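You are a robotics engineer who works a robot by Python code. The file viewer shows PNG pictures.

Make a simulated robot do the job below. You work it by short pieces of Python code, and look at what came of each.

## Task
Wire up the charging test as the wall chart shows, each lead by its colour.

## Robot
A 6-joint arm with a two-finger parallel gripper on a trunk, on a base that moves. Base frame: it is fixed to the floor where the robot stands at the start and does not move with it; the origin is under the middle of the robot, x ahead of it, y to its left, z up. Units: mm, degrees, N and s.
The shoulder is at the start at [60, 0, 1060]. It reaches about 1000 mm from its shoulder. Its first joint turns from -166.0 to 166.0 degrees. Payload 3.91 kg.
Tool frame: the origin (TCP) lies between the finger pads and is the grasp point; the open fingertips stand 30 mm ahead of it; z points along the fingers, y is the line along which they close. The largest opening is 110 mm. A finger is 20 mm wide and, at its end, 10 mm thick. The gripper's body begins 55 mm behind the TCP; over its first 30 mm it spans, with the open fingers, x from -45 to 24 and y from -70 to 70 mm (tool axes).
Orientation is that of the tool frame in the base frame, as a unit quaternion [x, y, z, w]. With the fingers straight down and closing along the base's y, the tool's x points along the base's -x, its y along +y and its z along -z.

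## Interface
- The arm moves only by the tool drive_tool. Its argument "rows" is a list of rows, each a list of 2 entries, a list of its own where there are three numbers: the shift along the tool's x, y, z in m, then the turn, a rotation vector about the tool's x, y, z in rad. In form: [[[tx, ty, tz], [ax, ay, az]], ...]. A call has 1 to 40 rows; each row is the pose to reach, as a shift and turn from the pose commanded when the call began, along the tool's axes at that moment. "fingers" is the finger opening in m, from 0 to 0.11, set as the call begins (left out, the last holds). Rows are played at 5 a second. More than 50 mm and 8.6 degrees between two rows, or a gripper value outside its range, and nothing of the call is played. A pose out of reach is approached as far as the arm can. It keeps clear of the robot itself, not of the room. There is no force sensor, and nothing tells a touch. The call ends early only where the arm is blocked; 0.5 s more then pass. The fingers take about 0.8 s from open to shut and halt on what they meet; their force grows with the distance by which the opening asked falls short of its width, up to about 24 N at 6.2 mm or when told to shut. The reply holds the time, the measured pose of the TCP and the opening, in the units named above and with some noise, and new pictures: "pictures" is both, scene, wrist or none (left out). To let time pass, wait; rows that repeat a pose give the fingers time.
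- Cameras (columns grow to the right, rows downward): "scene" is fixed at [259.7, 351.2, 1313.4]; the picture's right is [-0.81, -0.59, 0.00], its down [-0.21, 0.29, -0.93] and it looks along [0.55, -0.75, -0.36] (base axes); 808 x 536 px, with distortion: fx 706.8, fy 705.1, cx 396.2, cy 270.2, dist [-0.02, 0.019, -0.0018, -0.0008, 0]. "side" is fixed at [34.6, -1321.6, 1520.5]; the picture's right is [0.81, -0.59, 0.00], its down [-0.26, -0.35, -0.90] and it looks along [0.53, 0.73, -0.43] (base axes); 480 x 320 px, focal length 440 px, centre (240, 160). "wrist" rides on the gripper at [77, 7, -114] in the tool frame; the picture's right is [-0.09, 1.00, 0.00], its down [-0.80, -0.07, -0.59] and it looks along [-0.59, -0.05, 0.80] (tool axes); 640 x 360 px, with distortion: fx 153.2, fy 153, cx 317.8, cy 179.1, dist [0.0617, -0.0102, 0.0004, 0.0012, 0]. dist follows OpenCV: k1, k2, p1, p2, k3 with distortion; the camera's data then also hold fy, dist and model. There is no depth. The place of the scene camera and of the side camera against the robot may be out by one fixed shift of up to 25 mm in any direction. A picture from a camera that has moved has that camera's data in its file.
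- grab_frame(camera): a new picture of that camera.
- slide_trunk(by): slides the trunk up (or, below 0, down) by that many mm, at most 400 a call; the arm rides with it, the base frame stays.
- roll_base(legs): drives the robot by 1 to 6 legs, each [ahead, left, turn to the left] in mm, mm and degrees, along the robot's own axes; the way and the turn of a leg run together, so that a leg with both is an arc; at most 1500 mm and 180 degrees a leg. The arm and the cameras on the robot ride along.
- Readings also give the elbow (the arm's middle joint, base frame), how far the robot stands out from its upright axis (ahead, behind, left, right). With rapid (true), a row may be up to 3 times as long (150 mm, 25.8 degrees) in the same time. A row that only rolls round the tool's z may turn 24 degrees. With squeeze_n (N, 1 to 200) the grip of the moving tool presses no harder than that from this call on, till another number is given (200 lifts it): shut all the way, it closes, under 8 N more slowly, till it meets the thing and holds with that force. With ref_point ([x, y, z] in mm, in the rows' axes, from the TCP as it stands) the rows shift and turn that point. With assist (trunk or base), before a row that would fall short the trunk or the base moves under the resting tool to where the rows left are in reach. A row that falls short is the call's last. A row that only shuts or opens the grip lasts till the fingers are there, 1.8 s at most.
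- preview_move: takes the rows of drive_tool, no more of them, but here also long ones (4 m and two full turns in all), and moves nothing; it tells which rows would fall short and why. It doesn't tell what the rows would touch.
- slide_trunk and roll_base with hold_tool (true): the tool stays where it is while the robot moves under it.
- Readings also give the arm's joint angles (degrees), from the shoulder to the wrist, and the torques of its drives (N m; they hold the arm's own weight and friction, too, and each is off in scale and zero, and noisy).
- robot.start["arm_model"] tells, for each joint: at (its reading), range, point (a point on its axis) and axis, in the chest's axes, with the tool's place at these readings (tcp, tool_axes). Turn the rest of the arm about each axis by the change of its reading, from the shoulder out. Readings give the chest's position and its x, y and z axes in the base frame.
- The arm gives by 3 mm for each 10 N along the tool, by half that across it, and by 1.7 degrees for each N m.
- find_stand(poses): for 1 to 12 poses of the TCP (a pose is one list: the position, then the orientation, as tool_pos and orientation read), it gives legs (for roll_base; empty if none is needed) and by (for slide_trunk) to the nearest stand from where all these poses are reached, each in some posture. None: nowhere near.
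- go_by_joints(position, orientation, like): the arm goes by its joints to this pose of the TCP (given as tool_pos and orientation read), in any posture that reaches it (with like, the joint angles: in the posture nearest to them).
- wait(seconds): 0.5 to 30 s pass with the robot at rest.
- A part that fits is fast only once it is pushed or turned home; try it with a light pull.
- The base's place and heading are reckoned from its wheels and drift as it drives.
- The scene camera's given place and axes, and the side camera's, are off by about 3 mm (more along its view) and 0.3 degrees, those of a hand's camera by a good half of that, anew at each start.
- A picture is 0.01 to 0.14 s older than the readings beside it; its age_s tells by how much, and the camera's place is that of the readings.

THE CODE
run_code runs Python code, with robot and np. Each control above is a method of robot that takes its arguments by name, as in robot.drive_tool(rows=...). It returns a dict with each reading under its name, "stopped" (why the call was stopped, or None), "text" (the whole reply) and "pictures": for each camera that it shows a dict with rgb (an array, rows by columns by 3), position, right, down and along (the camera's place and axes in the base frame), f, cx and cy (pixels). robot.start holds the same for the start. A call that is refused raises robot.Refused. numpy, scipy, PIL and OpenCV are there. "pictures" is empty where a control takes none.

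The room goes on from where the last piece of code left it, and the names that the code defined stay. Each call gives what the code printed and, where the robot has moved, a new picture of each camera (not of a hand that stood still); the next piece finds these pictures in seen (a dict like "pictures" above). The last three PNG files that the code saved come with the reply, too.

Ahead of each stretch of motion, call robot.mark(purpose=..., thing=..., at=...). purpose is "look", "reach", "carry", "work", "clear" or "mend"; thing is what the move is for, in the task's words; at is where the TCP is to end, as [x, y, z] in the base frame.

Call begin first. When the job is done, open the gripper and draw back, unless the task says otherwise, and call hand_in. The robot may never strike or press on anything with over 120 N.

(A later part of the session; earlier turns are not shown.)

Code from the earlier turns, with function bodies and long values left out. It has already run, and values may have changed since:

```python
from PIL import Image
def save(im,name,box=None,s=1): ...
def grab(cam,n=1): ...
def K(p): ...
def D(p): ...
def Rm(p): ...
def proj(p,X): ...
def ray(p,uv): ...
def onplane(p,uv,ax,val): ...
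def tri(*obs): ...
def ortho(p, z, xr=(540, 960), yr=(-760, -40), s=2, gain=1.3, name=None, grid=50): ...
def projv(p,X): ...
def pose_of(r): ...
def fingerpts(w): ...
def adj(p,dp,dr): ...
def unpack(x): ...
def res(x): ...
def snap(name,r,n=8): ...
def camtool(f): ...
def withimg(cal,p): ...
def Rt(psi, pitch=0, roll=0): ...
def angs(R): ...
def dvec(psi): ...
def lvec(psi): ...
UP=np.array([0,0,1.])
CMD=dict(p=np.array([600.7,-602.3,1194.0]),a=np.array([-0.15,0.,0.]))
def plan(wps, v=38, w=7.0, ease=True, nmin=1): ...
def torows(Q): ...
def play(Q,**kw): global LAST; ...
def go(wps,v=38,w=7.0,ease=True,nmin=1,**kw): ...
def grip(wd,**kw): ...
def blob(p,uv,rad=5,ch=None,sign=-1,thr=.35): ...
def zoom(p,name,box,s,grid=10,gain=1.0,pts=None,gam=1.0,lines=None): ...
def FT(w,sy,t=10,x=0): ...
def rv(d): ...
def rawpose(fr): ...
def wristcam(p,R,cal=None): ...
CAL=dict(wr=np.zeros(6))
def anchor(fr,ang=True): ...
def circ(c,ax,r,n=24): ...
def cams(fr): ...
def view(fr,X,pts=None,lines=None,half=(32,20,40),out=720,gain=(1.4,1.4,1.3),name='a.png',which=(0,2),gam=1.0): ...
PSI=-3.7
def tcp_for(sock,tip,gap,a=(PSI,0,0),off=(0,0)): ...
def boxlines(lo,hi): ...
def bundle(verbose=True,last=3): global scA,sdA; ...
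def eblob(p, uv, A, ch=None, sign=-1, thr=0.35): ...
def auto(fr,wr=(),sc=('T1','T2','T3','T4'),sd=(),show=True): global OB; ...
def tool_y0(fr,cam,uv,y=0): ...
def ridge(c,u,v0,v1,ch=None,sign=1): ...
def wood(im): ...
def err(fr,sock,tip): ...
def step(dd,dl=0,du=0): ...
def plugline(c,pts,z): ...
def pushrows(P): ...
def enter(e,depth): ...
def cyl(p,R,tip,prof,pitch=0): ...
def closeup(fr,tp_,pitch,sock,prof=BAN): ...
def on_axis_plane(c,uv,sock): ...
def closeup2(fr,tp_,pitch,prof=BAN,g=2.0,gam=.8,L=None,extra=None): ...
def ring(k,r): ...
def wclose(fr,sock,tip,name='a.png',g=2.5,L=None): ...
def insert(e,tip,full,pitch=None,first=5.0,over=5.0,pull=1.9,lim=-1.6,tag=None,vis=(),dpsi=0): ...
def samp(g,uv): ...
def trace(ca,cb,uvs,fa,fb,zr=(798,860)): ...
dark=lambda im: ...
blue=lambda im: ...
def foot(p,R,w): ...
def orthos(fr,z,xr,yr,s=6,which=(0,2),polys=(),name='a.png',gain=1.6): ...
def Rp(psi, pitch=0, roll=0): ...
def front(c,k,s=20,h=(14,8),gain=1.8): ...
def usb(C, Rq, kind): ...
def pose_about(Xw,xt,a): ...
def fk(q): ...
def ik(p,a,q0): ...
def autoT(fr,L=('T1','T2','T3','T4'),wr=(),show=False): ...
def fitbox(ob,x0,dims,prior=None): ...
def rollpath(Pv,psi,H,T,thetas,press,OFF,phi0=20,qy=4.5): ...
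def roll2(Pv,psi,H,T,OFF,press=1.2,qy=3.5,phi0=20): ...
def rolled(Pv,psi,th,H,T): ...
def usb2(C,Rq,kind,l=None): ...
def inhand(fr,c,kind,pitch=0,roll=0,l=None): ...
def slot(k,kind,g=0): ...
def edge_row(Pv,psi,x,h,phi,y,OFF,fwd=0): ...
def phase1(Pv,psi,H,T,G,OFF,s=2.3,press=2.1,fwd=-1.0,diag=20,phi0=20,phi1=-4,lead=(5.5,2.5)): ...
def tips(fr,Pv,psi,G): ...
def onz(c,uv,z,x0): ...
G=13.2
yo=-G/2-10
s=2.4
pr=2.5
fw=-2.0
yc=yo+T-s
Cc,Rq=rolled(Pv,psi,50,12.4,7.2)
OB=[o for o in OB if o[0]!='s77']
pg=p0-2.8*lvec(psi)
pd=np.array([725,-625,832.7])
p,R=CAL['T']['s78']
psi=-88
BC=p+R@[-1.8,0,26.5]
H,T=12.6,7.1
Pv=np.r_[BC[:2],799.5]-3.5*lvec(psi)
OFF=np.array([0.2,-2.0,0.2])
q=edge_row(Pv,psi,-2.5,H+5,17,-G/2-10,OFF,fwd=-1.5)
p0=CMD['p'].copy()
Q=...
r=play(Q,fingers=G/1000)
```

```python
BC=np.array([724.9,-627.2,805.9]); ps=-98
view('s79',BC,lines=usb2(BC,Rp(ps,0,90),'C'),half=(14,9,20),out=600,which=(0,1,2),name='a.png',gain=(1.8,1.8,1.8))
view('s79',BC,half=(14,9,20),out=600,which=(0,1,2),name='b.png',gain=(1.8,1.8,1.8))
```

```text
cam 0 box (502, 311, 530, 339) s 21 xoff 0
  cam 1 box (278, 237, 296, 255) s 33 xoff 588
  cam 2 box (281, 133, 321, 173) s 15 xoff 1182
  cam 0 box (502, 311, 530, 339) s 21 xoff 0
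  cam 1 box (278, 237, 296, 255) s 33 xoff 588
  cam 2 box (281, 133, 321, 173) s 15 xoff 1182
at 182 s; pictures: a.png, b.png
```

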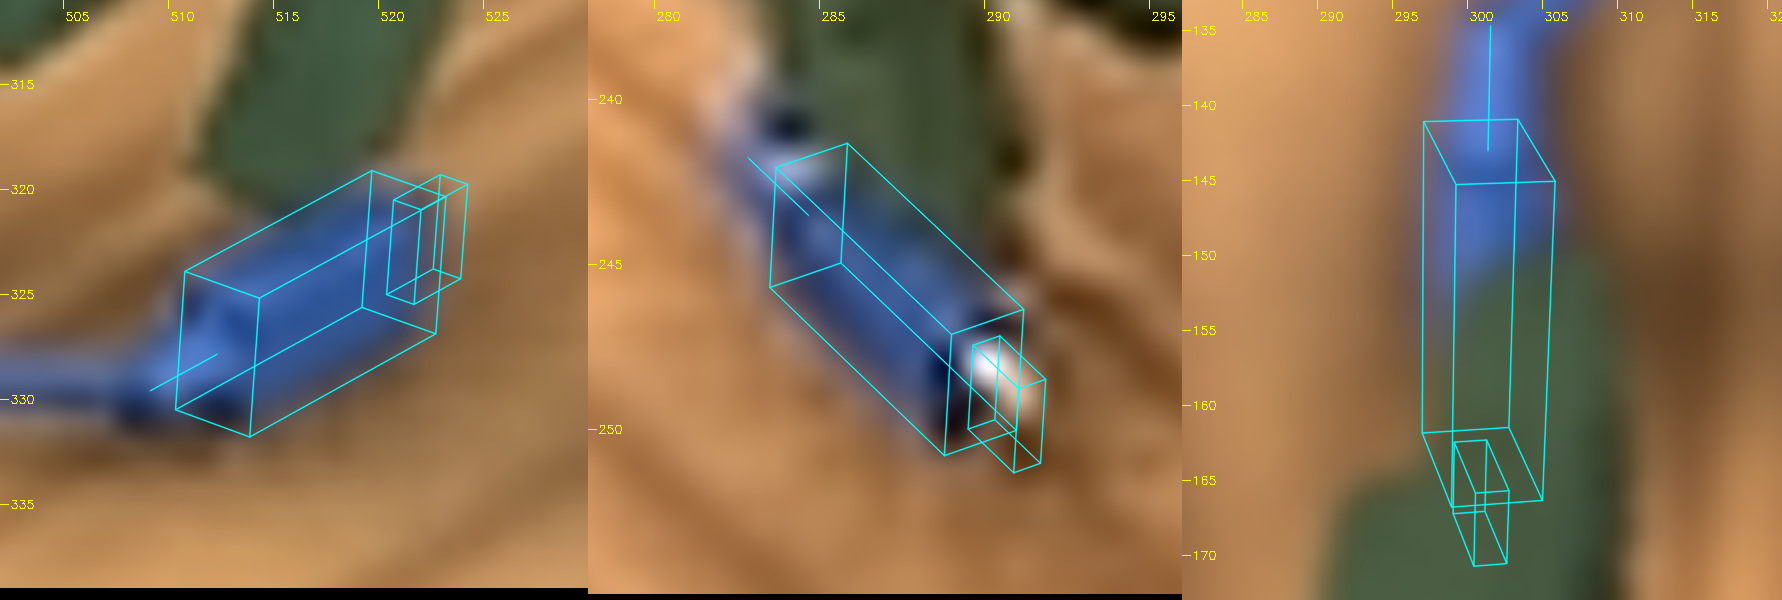

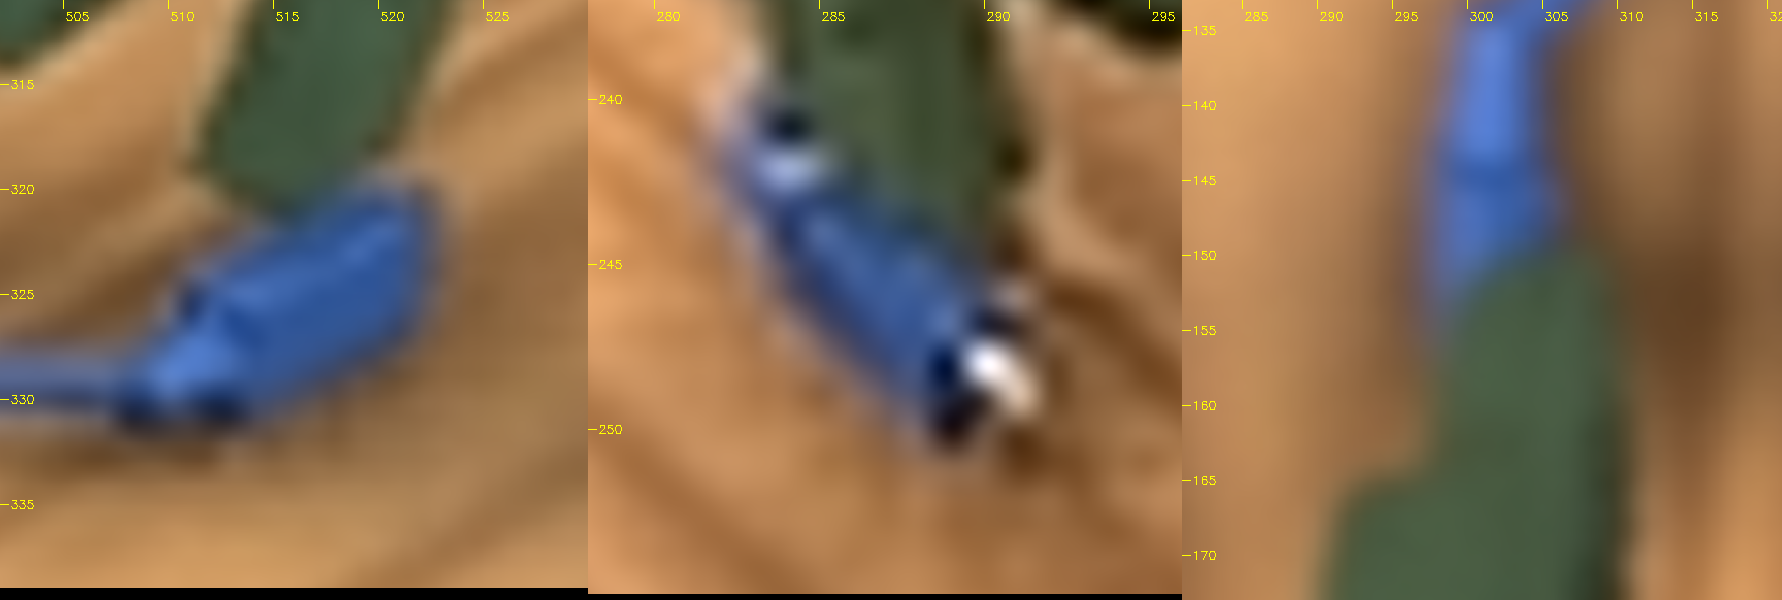

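```python
psi=-98; BC=np.array([725.1,-626.6,805.9]); Pv=np.r_[BC[:2],799.5]-3.5*lvec(psi)
OFF=np.array([-0.3,-2.0,0.0]); yo=-G/2-10; s=2.6; pr=2.8; fw=-1.5
Q=[edge_row(Pv,ps_,-s,H+dh,17,yo,OFF,fw) for dh,ps_ in ((3.8,-93),(2.0,-98),(-0.5,-98),(-pr,-98))]
for th in (8.5,17):
    t=np.radians(th); Q.append(edge_row(Pv,psi,H*np.sin(t)-s*np.cos(t),H*np.cos(t)+s*np.sin(t)-pr,17,yo,OFF,fw))
yc=yo+T-s; r_=np.hypot(H,T)
for x,h,ph in ((-1.3,r_-pr,17),(0.5,r_-pr,16),(2.0,r_-pr+.1,14)): Q.append(edge_row(Pv,psi,x,h,ph,yc,OFF,fw))
print(np.round(Q,1))
robot.mark(purpose='work',thing='blue lead, USB-C plug (roll it flat)',at=Q[-1][:3].round().tolist())
r=play(Q)
snap('s80',r); auto('s80',sc=('T1','T2','T3','T4'),show=False); bundle(last=1)
tips('s80',Pv,psi,G); print(CAL['T']['s80'][0]-CMD['p'])
Cc,Rq=rolled(Pv,psi,36,12.4,7.0)
view('s80',Cc,lines=usb2(Cc,Rq,'C'),half=(14,9,20),out=600,which=(0,1,2),name='a.png',gain=(1.8,1.8,2.2))
view('s80',Cc,half=(14,9,20),out=600,which=(0,1,2),name='b.png',gain=(1.8,1.8,2.2))
```

```text
[[ 731.7 -623.1  849.4  -93.     0.    17. ]
 [ 731.8 -624.   847.6  -98.     0.    17. ]
 [ 731.8 -624.   845.1  -98.     0.    17. ]
 [ 731.8 -624.   842.8  -98.     0.    17. ]
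 [ 729.9 -623.7  843.1  -98.     0.    17. ]
 [ 728.  -623.4  843.1  -98.     0.    17. ]
 [ 726.2 -623.2  843.4  -98.     0.    17. ]
 [ 725.  -623.   843.3  -98.     0.    16. ]
 [ 724.6 -623.   843.3  -98.     0.    14. ]]
t 184.1 rows 9 cmd [ 724.6 -623.   843.3] [-98.   0.  14.] meas-cmd [ 0.2 -1.2  2.8] [-0.47 -0.22 -0.01] w 13.1 
   q [24.3, 49.8, 0.0, 95.2, 10.5, 21.8, 64.9] tau [-0.53, -18.81, 0.14, -2.83, -0.42, -0.33, 0.03] chest [228.3, -372.6, 1060.2]
cost 250.7 n 540
sc [14.44 -7.32 -1.55] [ 0.04  0.1  -0.39] sd [14.51 -9.51  2.93] [ 0.09 -0.04 -0.09] wr [-0.55  0.91  1.5   0.06 -0.06  0.01] z,psi,d [844.67  -3.76 950.26  23.72 -63.89  45.92  25.22]
s80 [-0.31  0.   -0.31 -0.    0.01  0.02] [ 723.8  -624.4   845.58] [-98.3   -0.19  14.09]
tips (x right of pivot,h) Lout,Lin,Rin,Rout [[-25.3, 21.0], [-15.6, 18.6], [-2.8, 15.4], [6.9, 12.9]]
[-0.80033549 -1.42601755  2.28299259]
  cam 0 box (504, 311, 532, 339) s 21 xoff 0
  cam 1 box (276, 237, 294, 255) s 33 xoff 588
  cam 2 box (286, 137, 326, 177) s 15 xoff 1182
  cam 0 box (504, 311, 532, 339) s 21 xoff 0
  cam 1 box (276, 237, 294, 255) s 33 xoff 588
  cam 2 box (286, 137, 326, 177) s 15 xoff 1182
at 184 s; pictures: scene, wrist, side, a.png, b.png
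```

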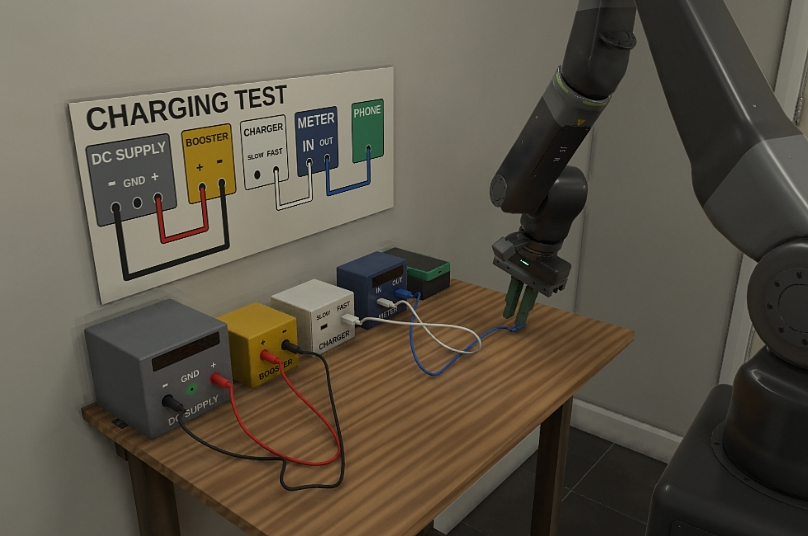

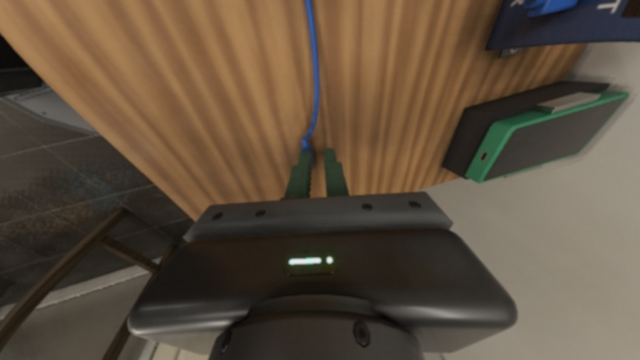

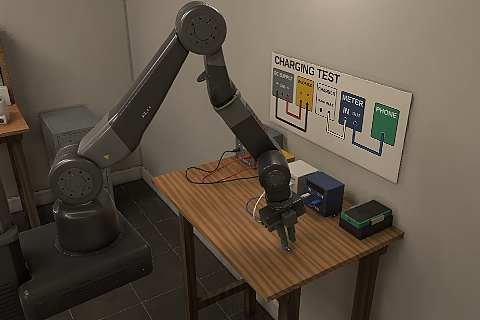

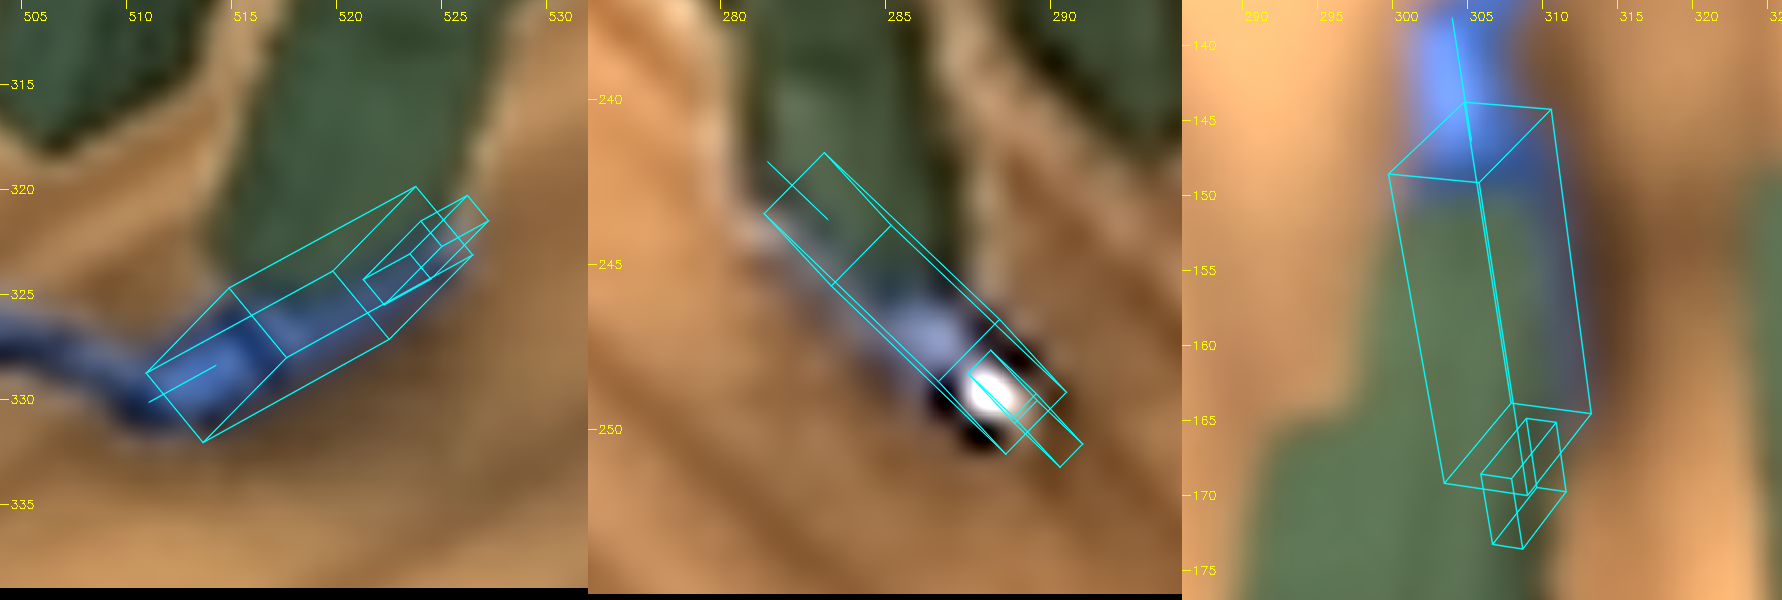

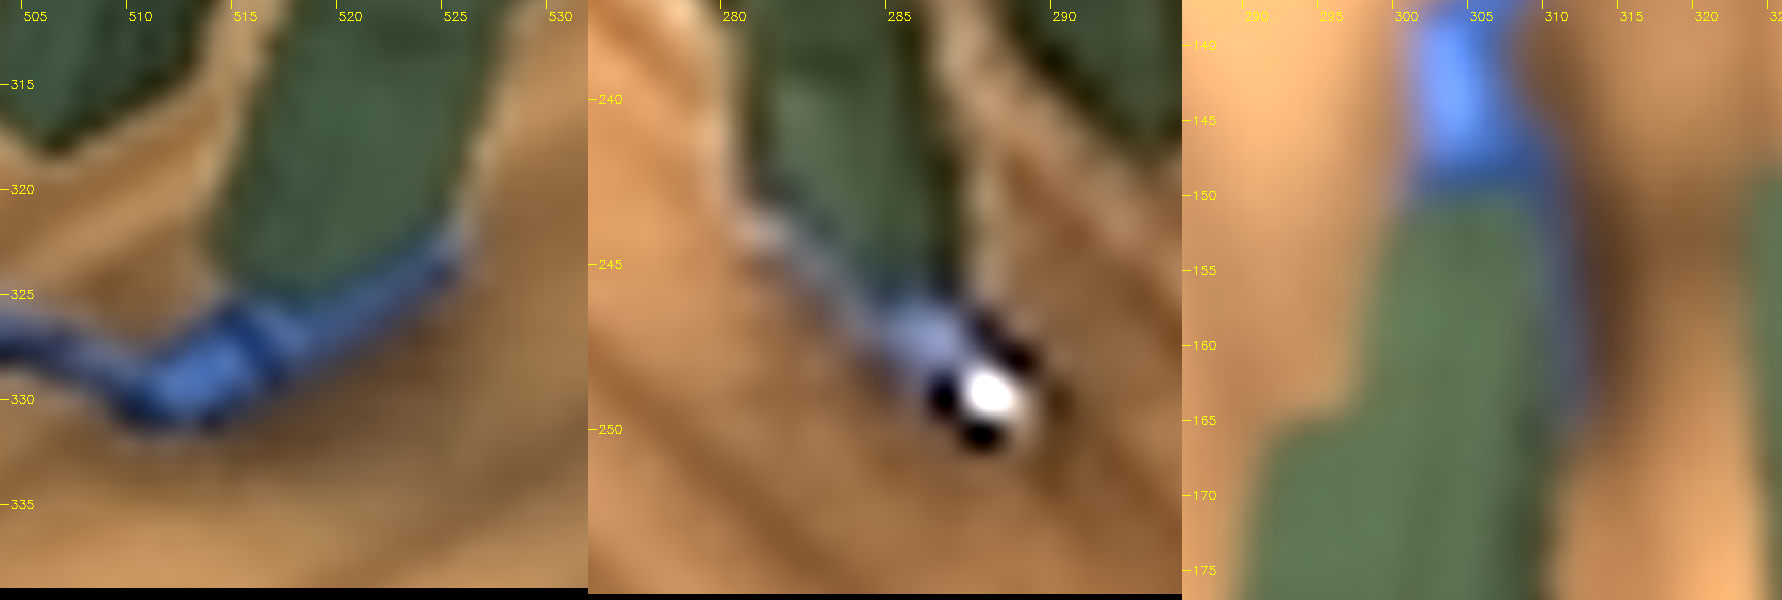

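```python
OFF=np.array([-0.5,-1.7,0.1]); yc=-G/2-4.6
Q=[edge_row(Pv,ps_,x,h,ph,yc,OFF,fw-b) for x,h,ph,ps_,b in ((3.4,12.1,9.5,-98,0),(5.0,12.15,4.5,-98,0),(6.4,11.9,-0.5,-98,0),(7.5,11.4,-5.5,-98.5,0),(8.1,10.8,-10,-99.5,.3),(8.3,10.2,-14,-100.5,.6),(8.3,9.7,-17,-102,1))]
print(np.round(Q,1))
robot.mark(purpose='work',thing='blue lead, USB-C plug (roll it flat)',at=Q[-1][:3].round().tolist())
r=play(Q); psi=-102
snap('s81',r); auto('s81',sc=('T1','T2','T3','T4'),show=False); bundle(last=1)
tips('s81',Pv,psi,G); print(CAL['T']['s81'][0]-CMD['p'])
p,R=CAL['T']['s81']; Cc=p+R@[0,-3,32]
view('s81',Cc,half=(16,10,26),out=600,which=(0,1,2),name='b.png',gain=(1.8,1.8,2.2))
```

```text
[[ 725.  -623.3  842.9  -98.     0.     9.5]
 [ 726.1 -623.5  842.3  -98.     0.     4.5]
 [ 727.4 -623.6  841.2  -98.     0.    -0.5]
 [ 728.8 -623.9  839.6  -98.5    0.    -5.5]
 [ 730.5 -624.   837.8  -99.5    0.   -10. ]
 [ 732.2 -624.1  836.  -100.5    0.   -14. ]
 [ 733.6 -624.3  834.5 -102.     0.   -17. ]]
t 185.9 rows 7 cmd [ 733.6 -624.3  834.5] [-102.    0.  -17.] meas-cmd [-0.3 -1.7  0.5] [ 0.08 -0.1  -0.1 ] w 13.4 
   q [21.2, 59.5, 0.0, 75.9, -3.1, 61.3, 82.8] tau [-0.51, -27.44, -0.22, -3.98, -0.69, 0.34, 0.03] chest [228.9, -373.8, 1060.7]
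cost 255.5 n 544
sc [14.44 -7.34 -1.46] [ 0.04  0.11 -0.39] sd [14.56 -9.51  2.99] [ 0.09 -0.04 -0.09] wr [-0.57  0.91  1.51  0.05 -0.06  0.01] z,psi,d [844.65  -3.76 950.27  23.72 -63.87  45.92  25.22]
s81 [-0.19 -0.01 -0.24 -0.02 -0.05 -0.02] [ 733.1  -626.56  834.87] [-101.91   -0.02  -16.81]
tips (x right of pivot,h) Lout,Lin,Rin,Rout [[-18.5, 1.9], [-8.9, 4.7], [3.7, 8.6], [13.3, 11.5]]
[-0.49191266 -2.27143745  0.3557451 ]
  cam 0 box (501, 311, 533, 343) s 18 xoff 0
  cam 1 box (275, 236, 295, 256) s 30 xoff 576
  cam 2 box (288, 130, 340, 182) s 11 xoff 1176
at 186 s; pictures: scene, wrist, side, b.png
```

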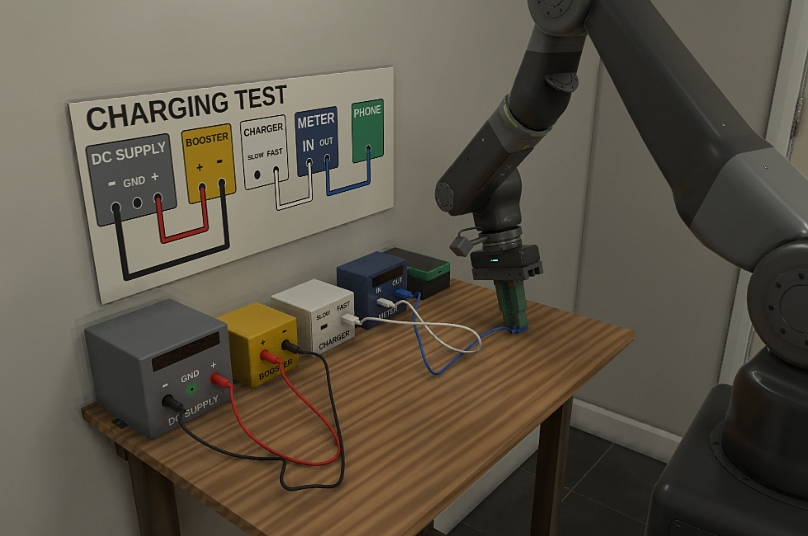

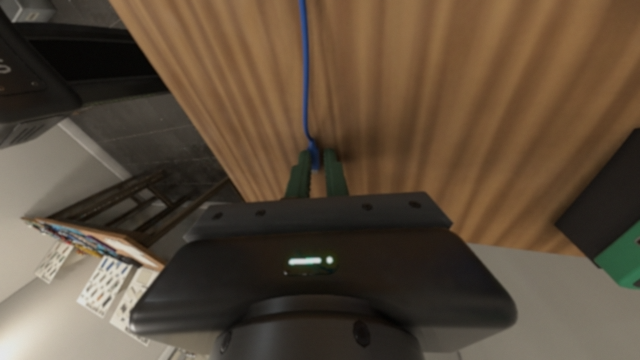

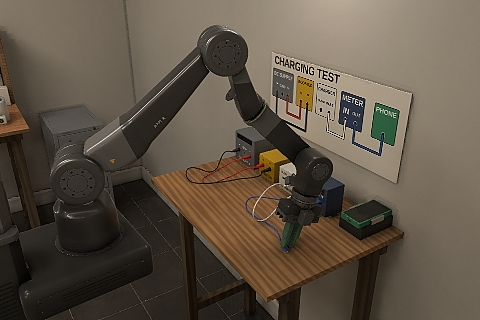

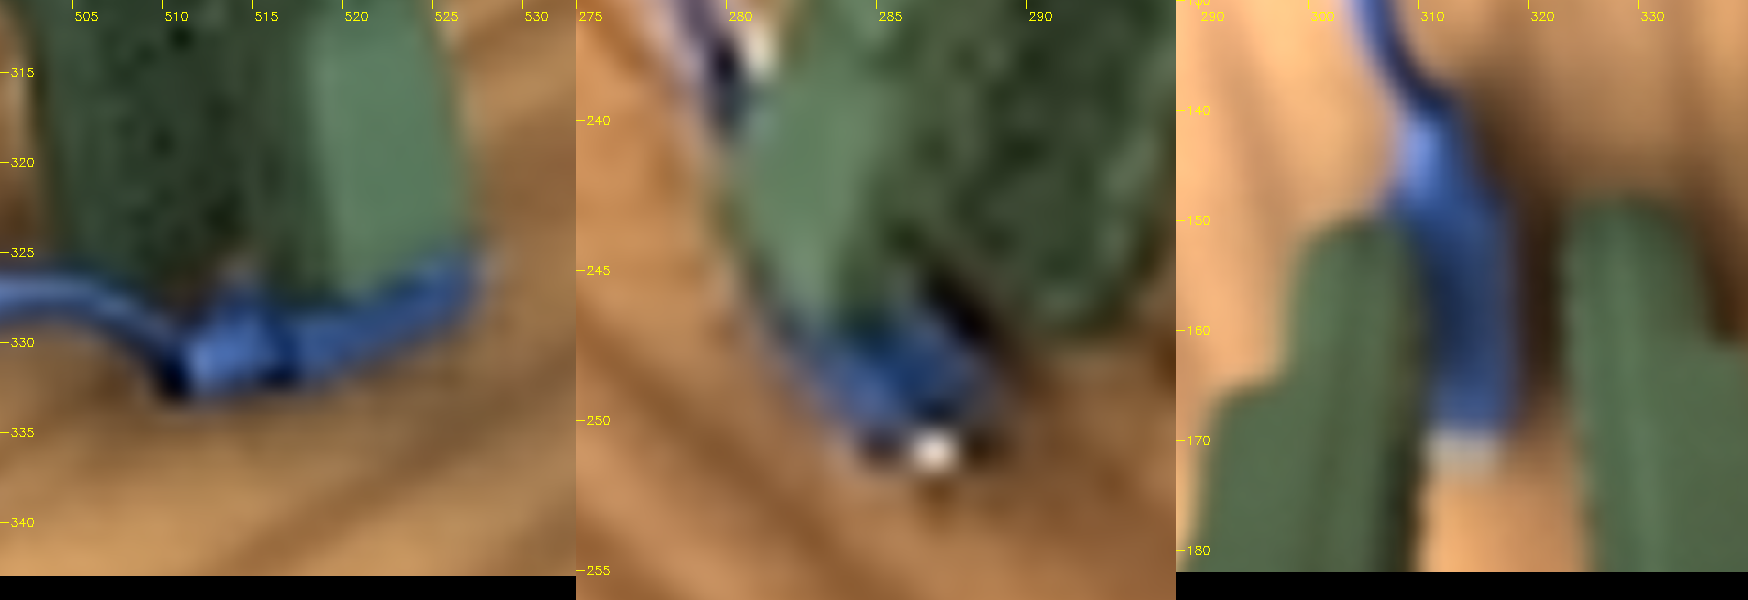

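```python
xt=[0,0,30]; X0=CMD['p']+Rt(*CMD['a'])@xt
Q=[np.r_[pose_about(X0-lvec(ps)*s_-dvec(psi)*b+UP*u,xt,np.array([ps,0,-17])),ps,0,-17] for s_,b,u,ps in ((1.8,.2,0,-103.5),(4.5,.5,-.1,-105),(7,.8,-.2,-106.5),(8.6,1,-.2,-107.5))]
robot.mark(purpose='reach',thing='blue lead, USB-C plug',at=Q[-1][:3].round().tolist())
r=play(Q); psi=-107.5
snap('s82',r); auto('s82',sc=('T1','T2','T3','T4'),show=False); bundle(last=1)
tips('s82',Pv,psi,G); print(CAL['T']['s82'][0]-CMD['p'])
p,R=CAL['T']['s82']; Cc=p+R@[0,0,32]
view('s82',Cc,half=(16,10,26),out=600,which=(0,1,2),name='b.png',gain=(1.8,1.8,2.2))
```

```text
t 187.2 rows 4 cmd [ 725.4 -621.5  834.3] [-107.5    0.   -17. ] meas-cmd [-0.9 -1.1  0.4] [-0.07  0.22  0.16] w 13.4 
   q [21.8, 58.8, 0.0, 77.4, -1.7, 60.5, 87.0] tau [-0.96, -25.63, 0.11, -4.24, -0.56, 0.26, -0.04] chest [228.5, -373.8, 1060.7]
cost 259.0 n 548
sc [14.37 -7.37 -1.42] [ 0.04  0.11 -0.39] sd [14.54 -9.51  3.  ] [ 0.09 -0.04 -0.09] wr [-0.56  0.9   1.49  0.05 -0.06  0.01] z,psi,d [844.67  -3.76 950.25  23.73 -63.9   45.92  25.22]
s82 [ 0.53  0.19  0.02 -0.01  0.01 -0.02] [ 724.97 -622.91  834.46] [-107.58    0.17  -16.76]
tips (x right of pivot,h) Lout,Lin,Rin,Rout [[-9.5, 1.4], [0.1, 4.3], [12.8, 8.1], [22.3, 11.0]]
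[-0.41413229 -1.36566255  0.14155094]
  cam 0 box (503, 313, 535, 345) s 18 xoff 0
  cam 1 box (273, 236, 293, 256) s 30 xoff 576
  cam 2 box (291, 130, 343, 182) s 11 xoff 1176
at 187 s; pictures: scene, wrist, side, b.png
```

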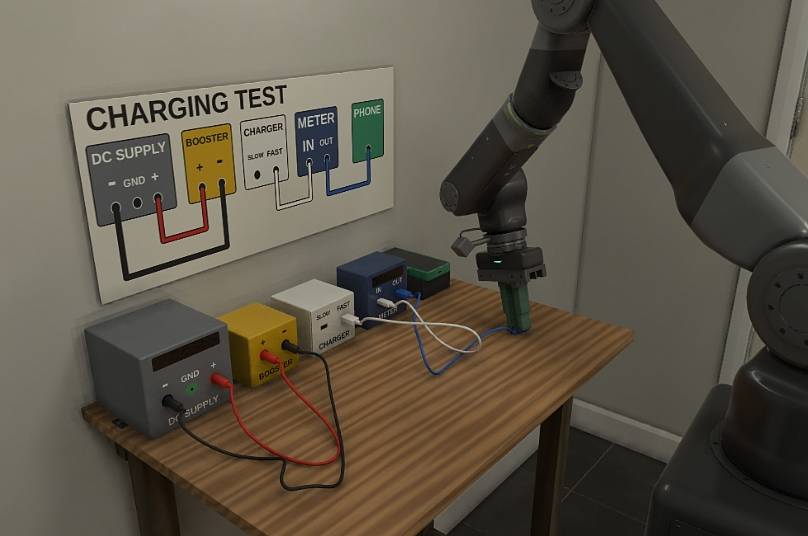

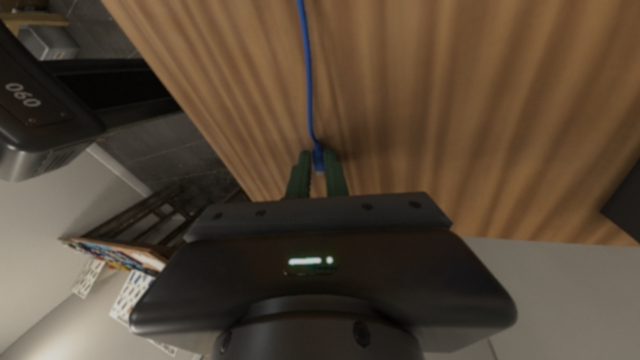

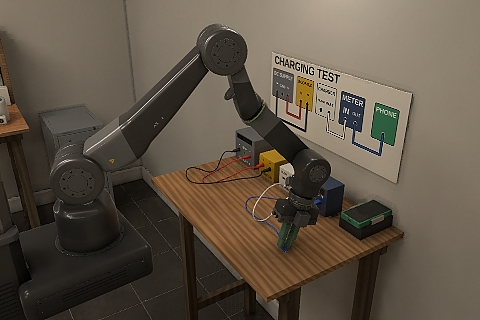

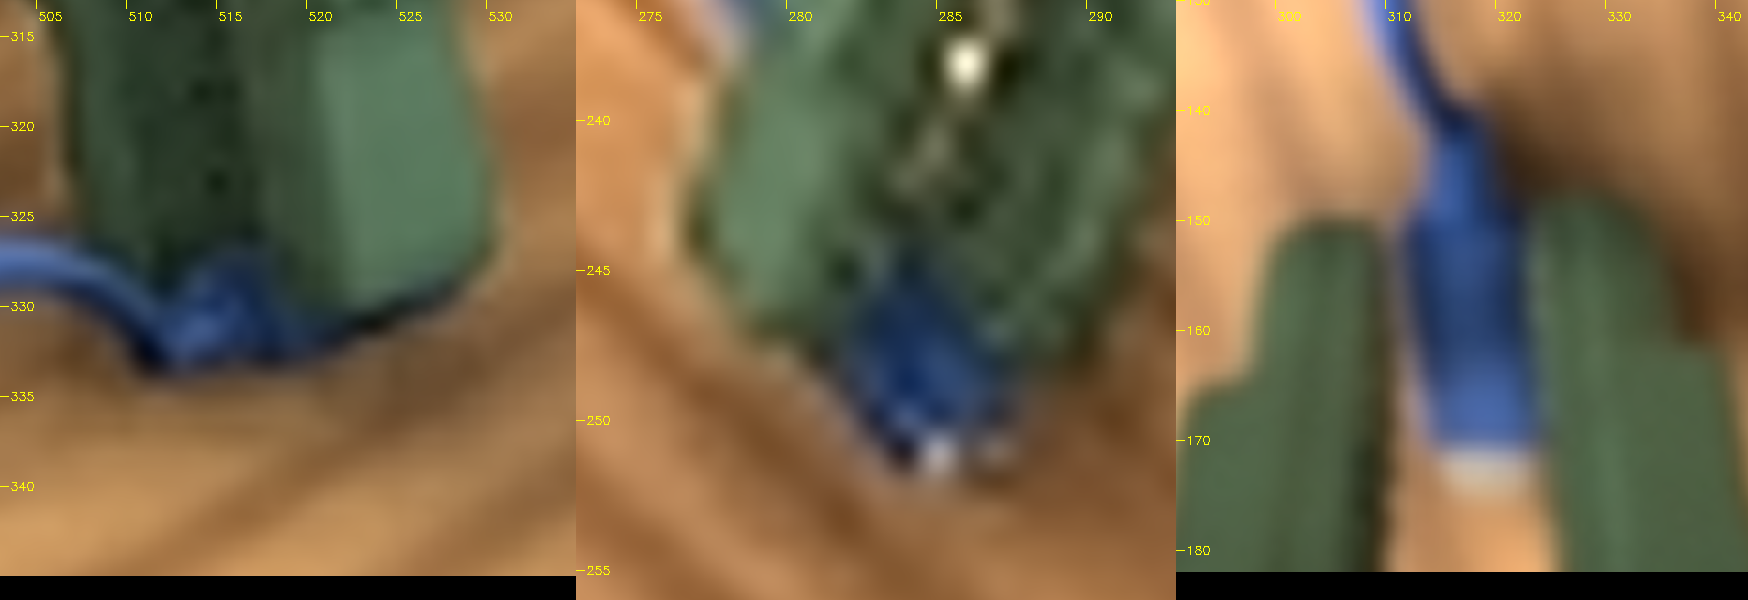

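```python
X0=CMD['p']+Rt(*CMD['a'])@[0,0,30]
print(X0)
mk=lambda s_,z,ph: np.r_[pose_about(np.r_[X0[:2]-lvec(psi)[:2]*s_,z],[0,0,30],np.array([psi,0,ph])),psi,0,ph]
robot.mark(purpose='reach',thing='blue lead, USB-C plug',at=mk(1,798.8,0)[:3].round().tolist())
r=play([mk(0.5,804.5,-13),mk(1,803.0,-9)])
r=play([mk(1.2,801.6,-5.5),mk(1.2,800.2,-2.2),mk(1.2,798.8,0)],fingers=0,squeeze_n=2.5)
snap('s83',r); auto('s83',sc=('T1','T2','T3','T4'),show=False); bundle(last=1)
tips('s83',Pv,psi,12)
p,R=CAL['T']['s83']; Cc=p+R@[0,0,28]
cC=np.array([-1.5,0,26.5])
view('s83',Cc,lines=inhand('s83',cC,'C'),half=(16,10,22),out=600,which=(0,1,2),name='a.png',gain=(1.8,1.8,2.2))
view('s83',Cc,half=(16,10,22),out=600,which=(0,1,2),name='b.png',gain=(1.8,1.8,2.2))
C=cams('s83'); 
a=ortho(C[0],803,xr=(620,930),yr=(-700,-350),s=2.5); b=ortho(C[1],803,xr=(620,930),yr=(-700,-350),s=2.5)
Image.fromarray(np.hstack([a,b])).save('c.png')
```

```text
[ 717.01772248 -618.90450235  805.62543691]
t 188.2 rows 2 cmd [ 720.5 -620.   832.6] [-107.5    0.    -9. ] meas-cmd [ 0.5  0.7 -0.7] [-0.1   0.22  0.17] w 13.4 
   q [22.1, 55.9, 0.0, 83.7, -1.0, 49.1, 86.4] tau [-1.12, -25.24, 0.2, -3.79, -0.64, 0.13, 0.11] chest [228.5, -373.8, 1060.7]
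t 189.6 rows 3 cmd [ 715.9 -618.5  828.8] [-107.5    0.     0. ] meas-cmd [-0.2  0.4  0.7] [-0.07  0.    0.  ] w 12.1 
   q [22.4, 53.5, 0.0, 90.2, 0.0, 36.1, 85.2] tau [-1.49, -22.85, -0.17, -3.3, -0.26, -0.21, 0.04] chest [228.9, -372.2, 1061.3]
cost 263.5 n 552
sc [14.31 -7.37 -1.49] [ 0.04  0.1  -0.39] sd [14.48 -9.53  2.92] [ 0.09 -0.04 -0.09] wr [-0.55  0.9   1.49  0.05 -0.06  0.01] z,psi,d [844.68  -3.76 950.26  23.73 -63.91  45.91  25.22]
s83 [-0.04 -0.32  0.53  0.03  0.05 -0.  ] [ 715.78 -620.2   829.79] [-107.5    -0.06    0.13]
tips (x right of pivot,h) Lout,Lin,Rin,Rout [[-8.7, 0.3], [1.3, 0.3], [13.3, 0.3], [23.3, 0.3]]
  cam 0 box (503, 314, 535, 346) s 18 xoff 0
  cam 1 box (272, 237, 292, 257) s 30 xoff 576
  cam 2 box (295, 136, 339, 180) s 13 xoff 1176
  cam 0 box (503, 314, 535, 346) s 18 xoff 0
  cam 1 box (272, 237, 292, 257) s 30 xoff 576
  cam 2 box (295, 136, 339, 180) s 13 xoff 1176
at 190 s; pictures: scene, wrist, side, a.png, b.png, c.png
```

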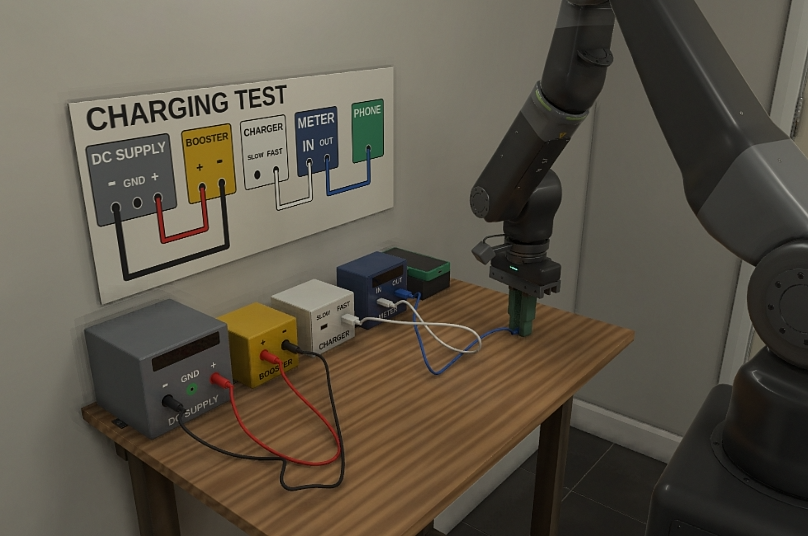

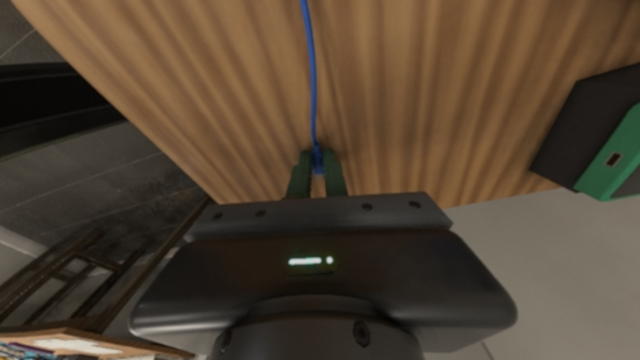

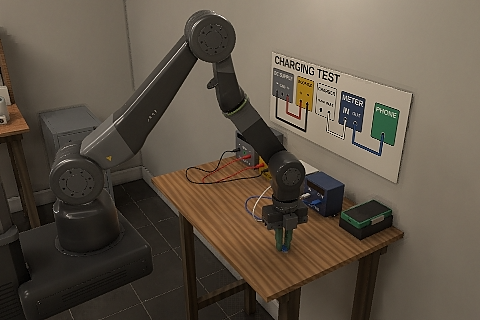

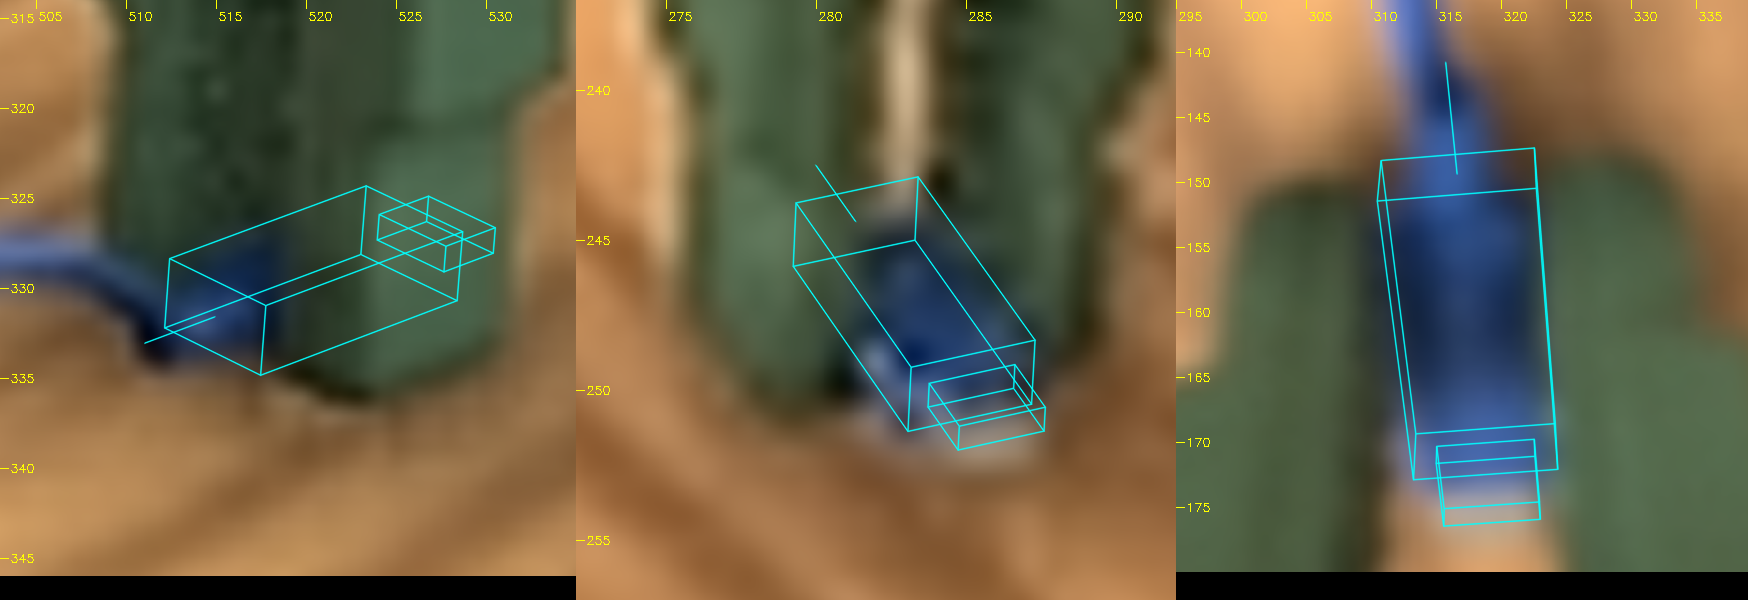

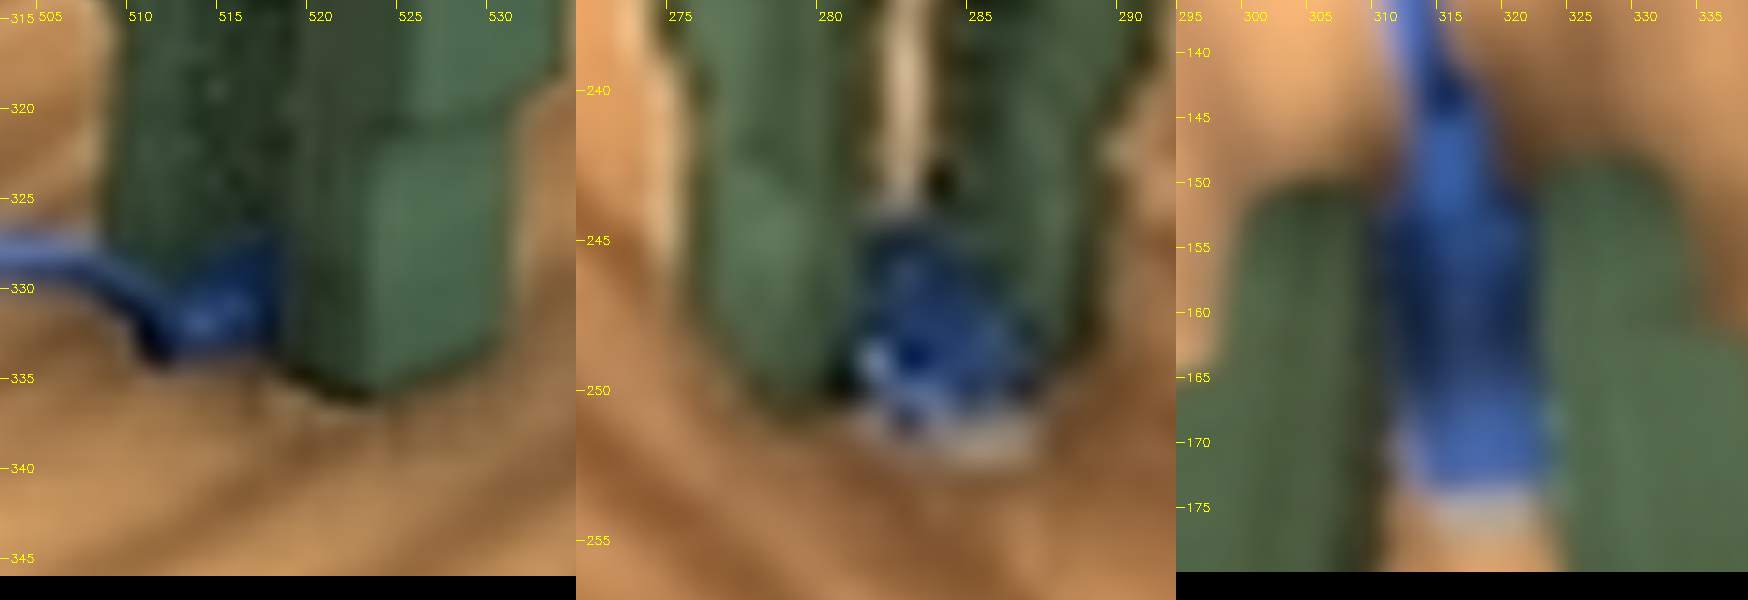

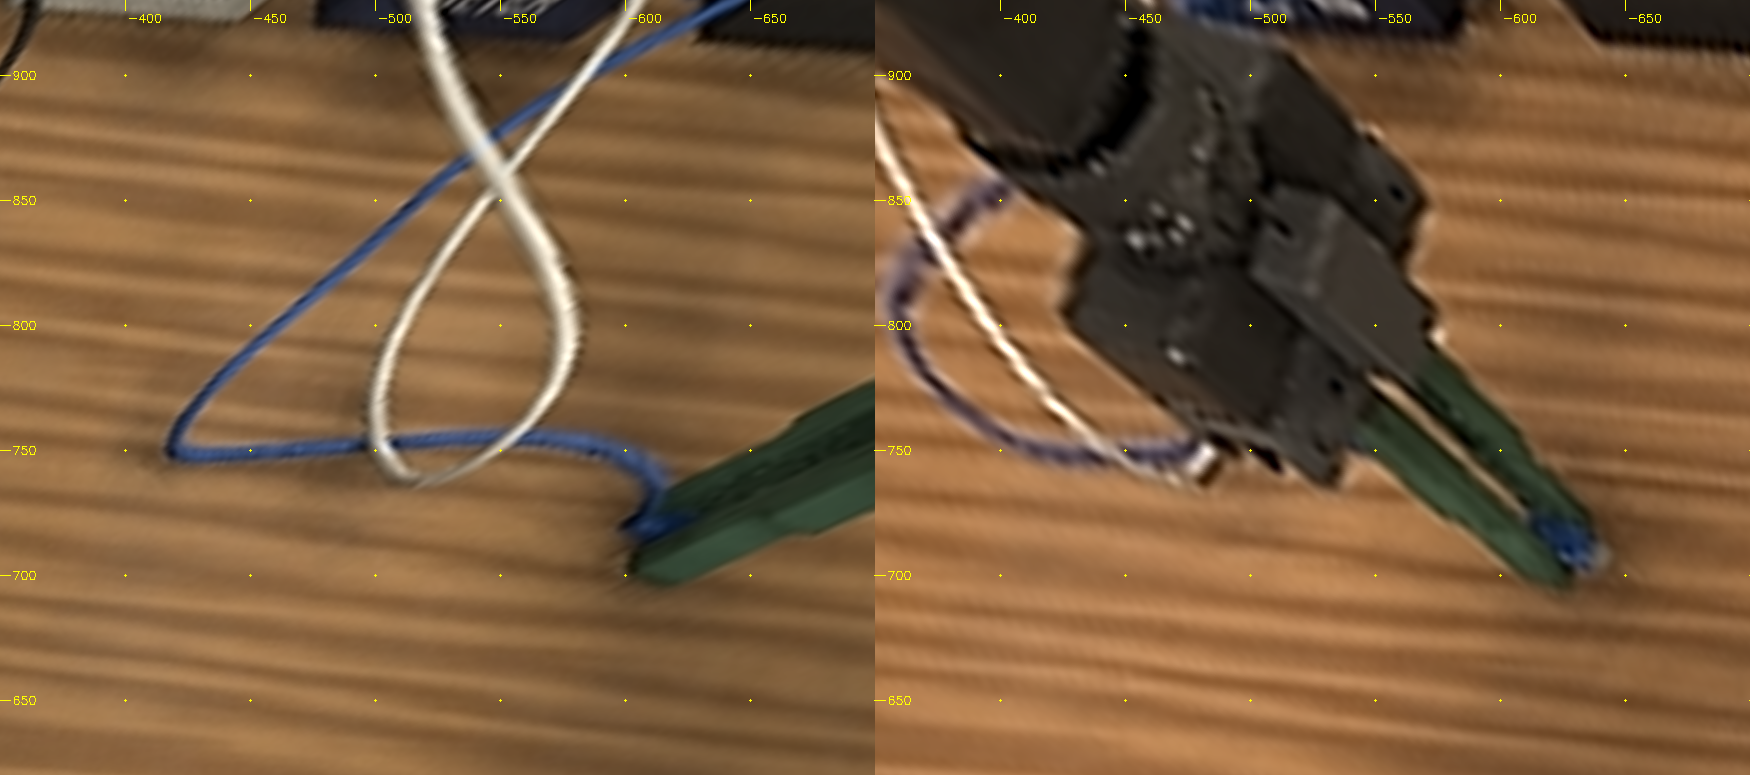

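```python
cC=np.array([-2.7,0,26.45]); tipC=cC+[-19.2,0,0]
pre=tcp_for('ph',tipC,4.5,off=(0.4,0))-np.array([-0.2,-1.2,0.2])
print(pre)
robot.mark(purpose='carry',thing='blue lead, USB-C plug to PHONE',at=pre.round().tolist())
p0=CMD['p'].copy()
Q=plan([(p0+[1,-6,12],-106),([748,-668,856],-82),([810,-692,868],-42),([858,-678,872],-10),(pre+step(-7,0,0.3),PSI),(pre,PSI)],v=30,w=7.8)
Q=np.vstack([[np.r_[p0+[0,0,.7],CMD['a']]],Q])
r=play(Q,fingers=0,squeeze_n=200)
snap('s84',r); auto('s84',wr=('slow',),sc=('T1','T2','T3','T4')); bundle(last=1)
e=err('s84','ph',tipC)
closeup2('s84',tipC,0,L=inhand('s84',cC,'C')+[slot('ph','C')],g=1.8)
wclose('s84','ph',tipC,g=2.4,L=inhand('s84',cC,'C')+[slot('ph','C')],name='b.png')
```

```text
[ 881.7722336  -673.03605771  870.92756355]
t 193.5 rows 17 cmd [ 881.8 -673.   870.9] [-3.7  0.   0. ] meas-cmd [-0.3 -0.8 -0.4] [-0.2   0.12 -0.11] w 11.6 
   q [21.5, 64.3, 0.0, 53.8, 0.1, 61.6, -17.6] tau [-1.04, -30.92, 0.57, -6.26, -0.79, -0.07, 0.03] chest [229.4, -373.1, 1060.4]
 sc T1 [479.   223.53] [ 0.39 -0.19] 21
 sc T2 [472.69 226.35] [ 0.56 -0.04] 21
 sc T3 [456.02 233.34] [0.37 0.15] 23
 sc T4 [449.   235.82] [ 0.41 -0.28] 45
cost 265.6 n 556
sc [14.2  -7.47 -1.48] [ 0.04  0.1  -0.38] sd [14.51 -9.56  2.89] [ 0.09 -0.04 -0.08] wr [-0.53  0.9   1.49  0.05 -0.07  0.  ] z,psi,d [844.69  -3.76 950.23  23.76 -63.91  45.91  25.22]
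s84 [-0.52 -0.33  0.16  0.01 -0.01 -0.  ] [ 881.37 -674.72  870.85] [-3.84  0.14  0.22]
tip rel. socket (depth,left,up) [-4.63 -0.08 -0.23] ang [-3.84  0.14  0.22]
at 193 s; pictures: scene, wrist, side, a.png, b.png
```

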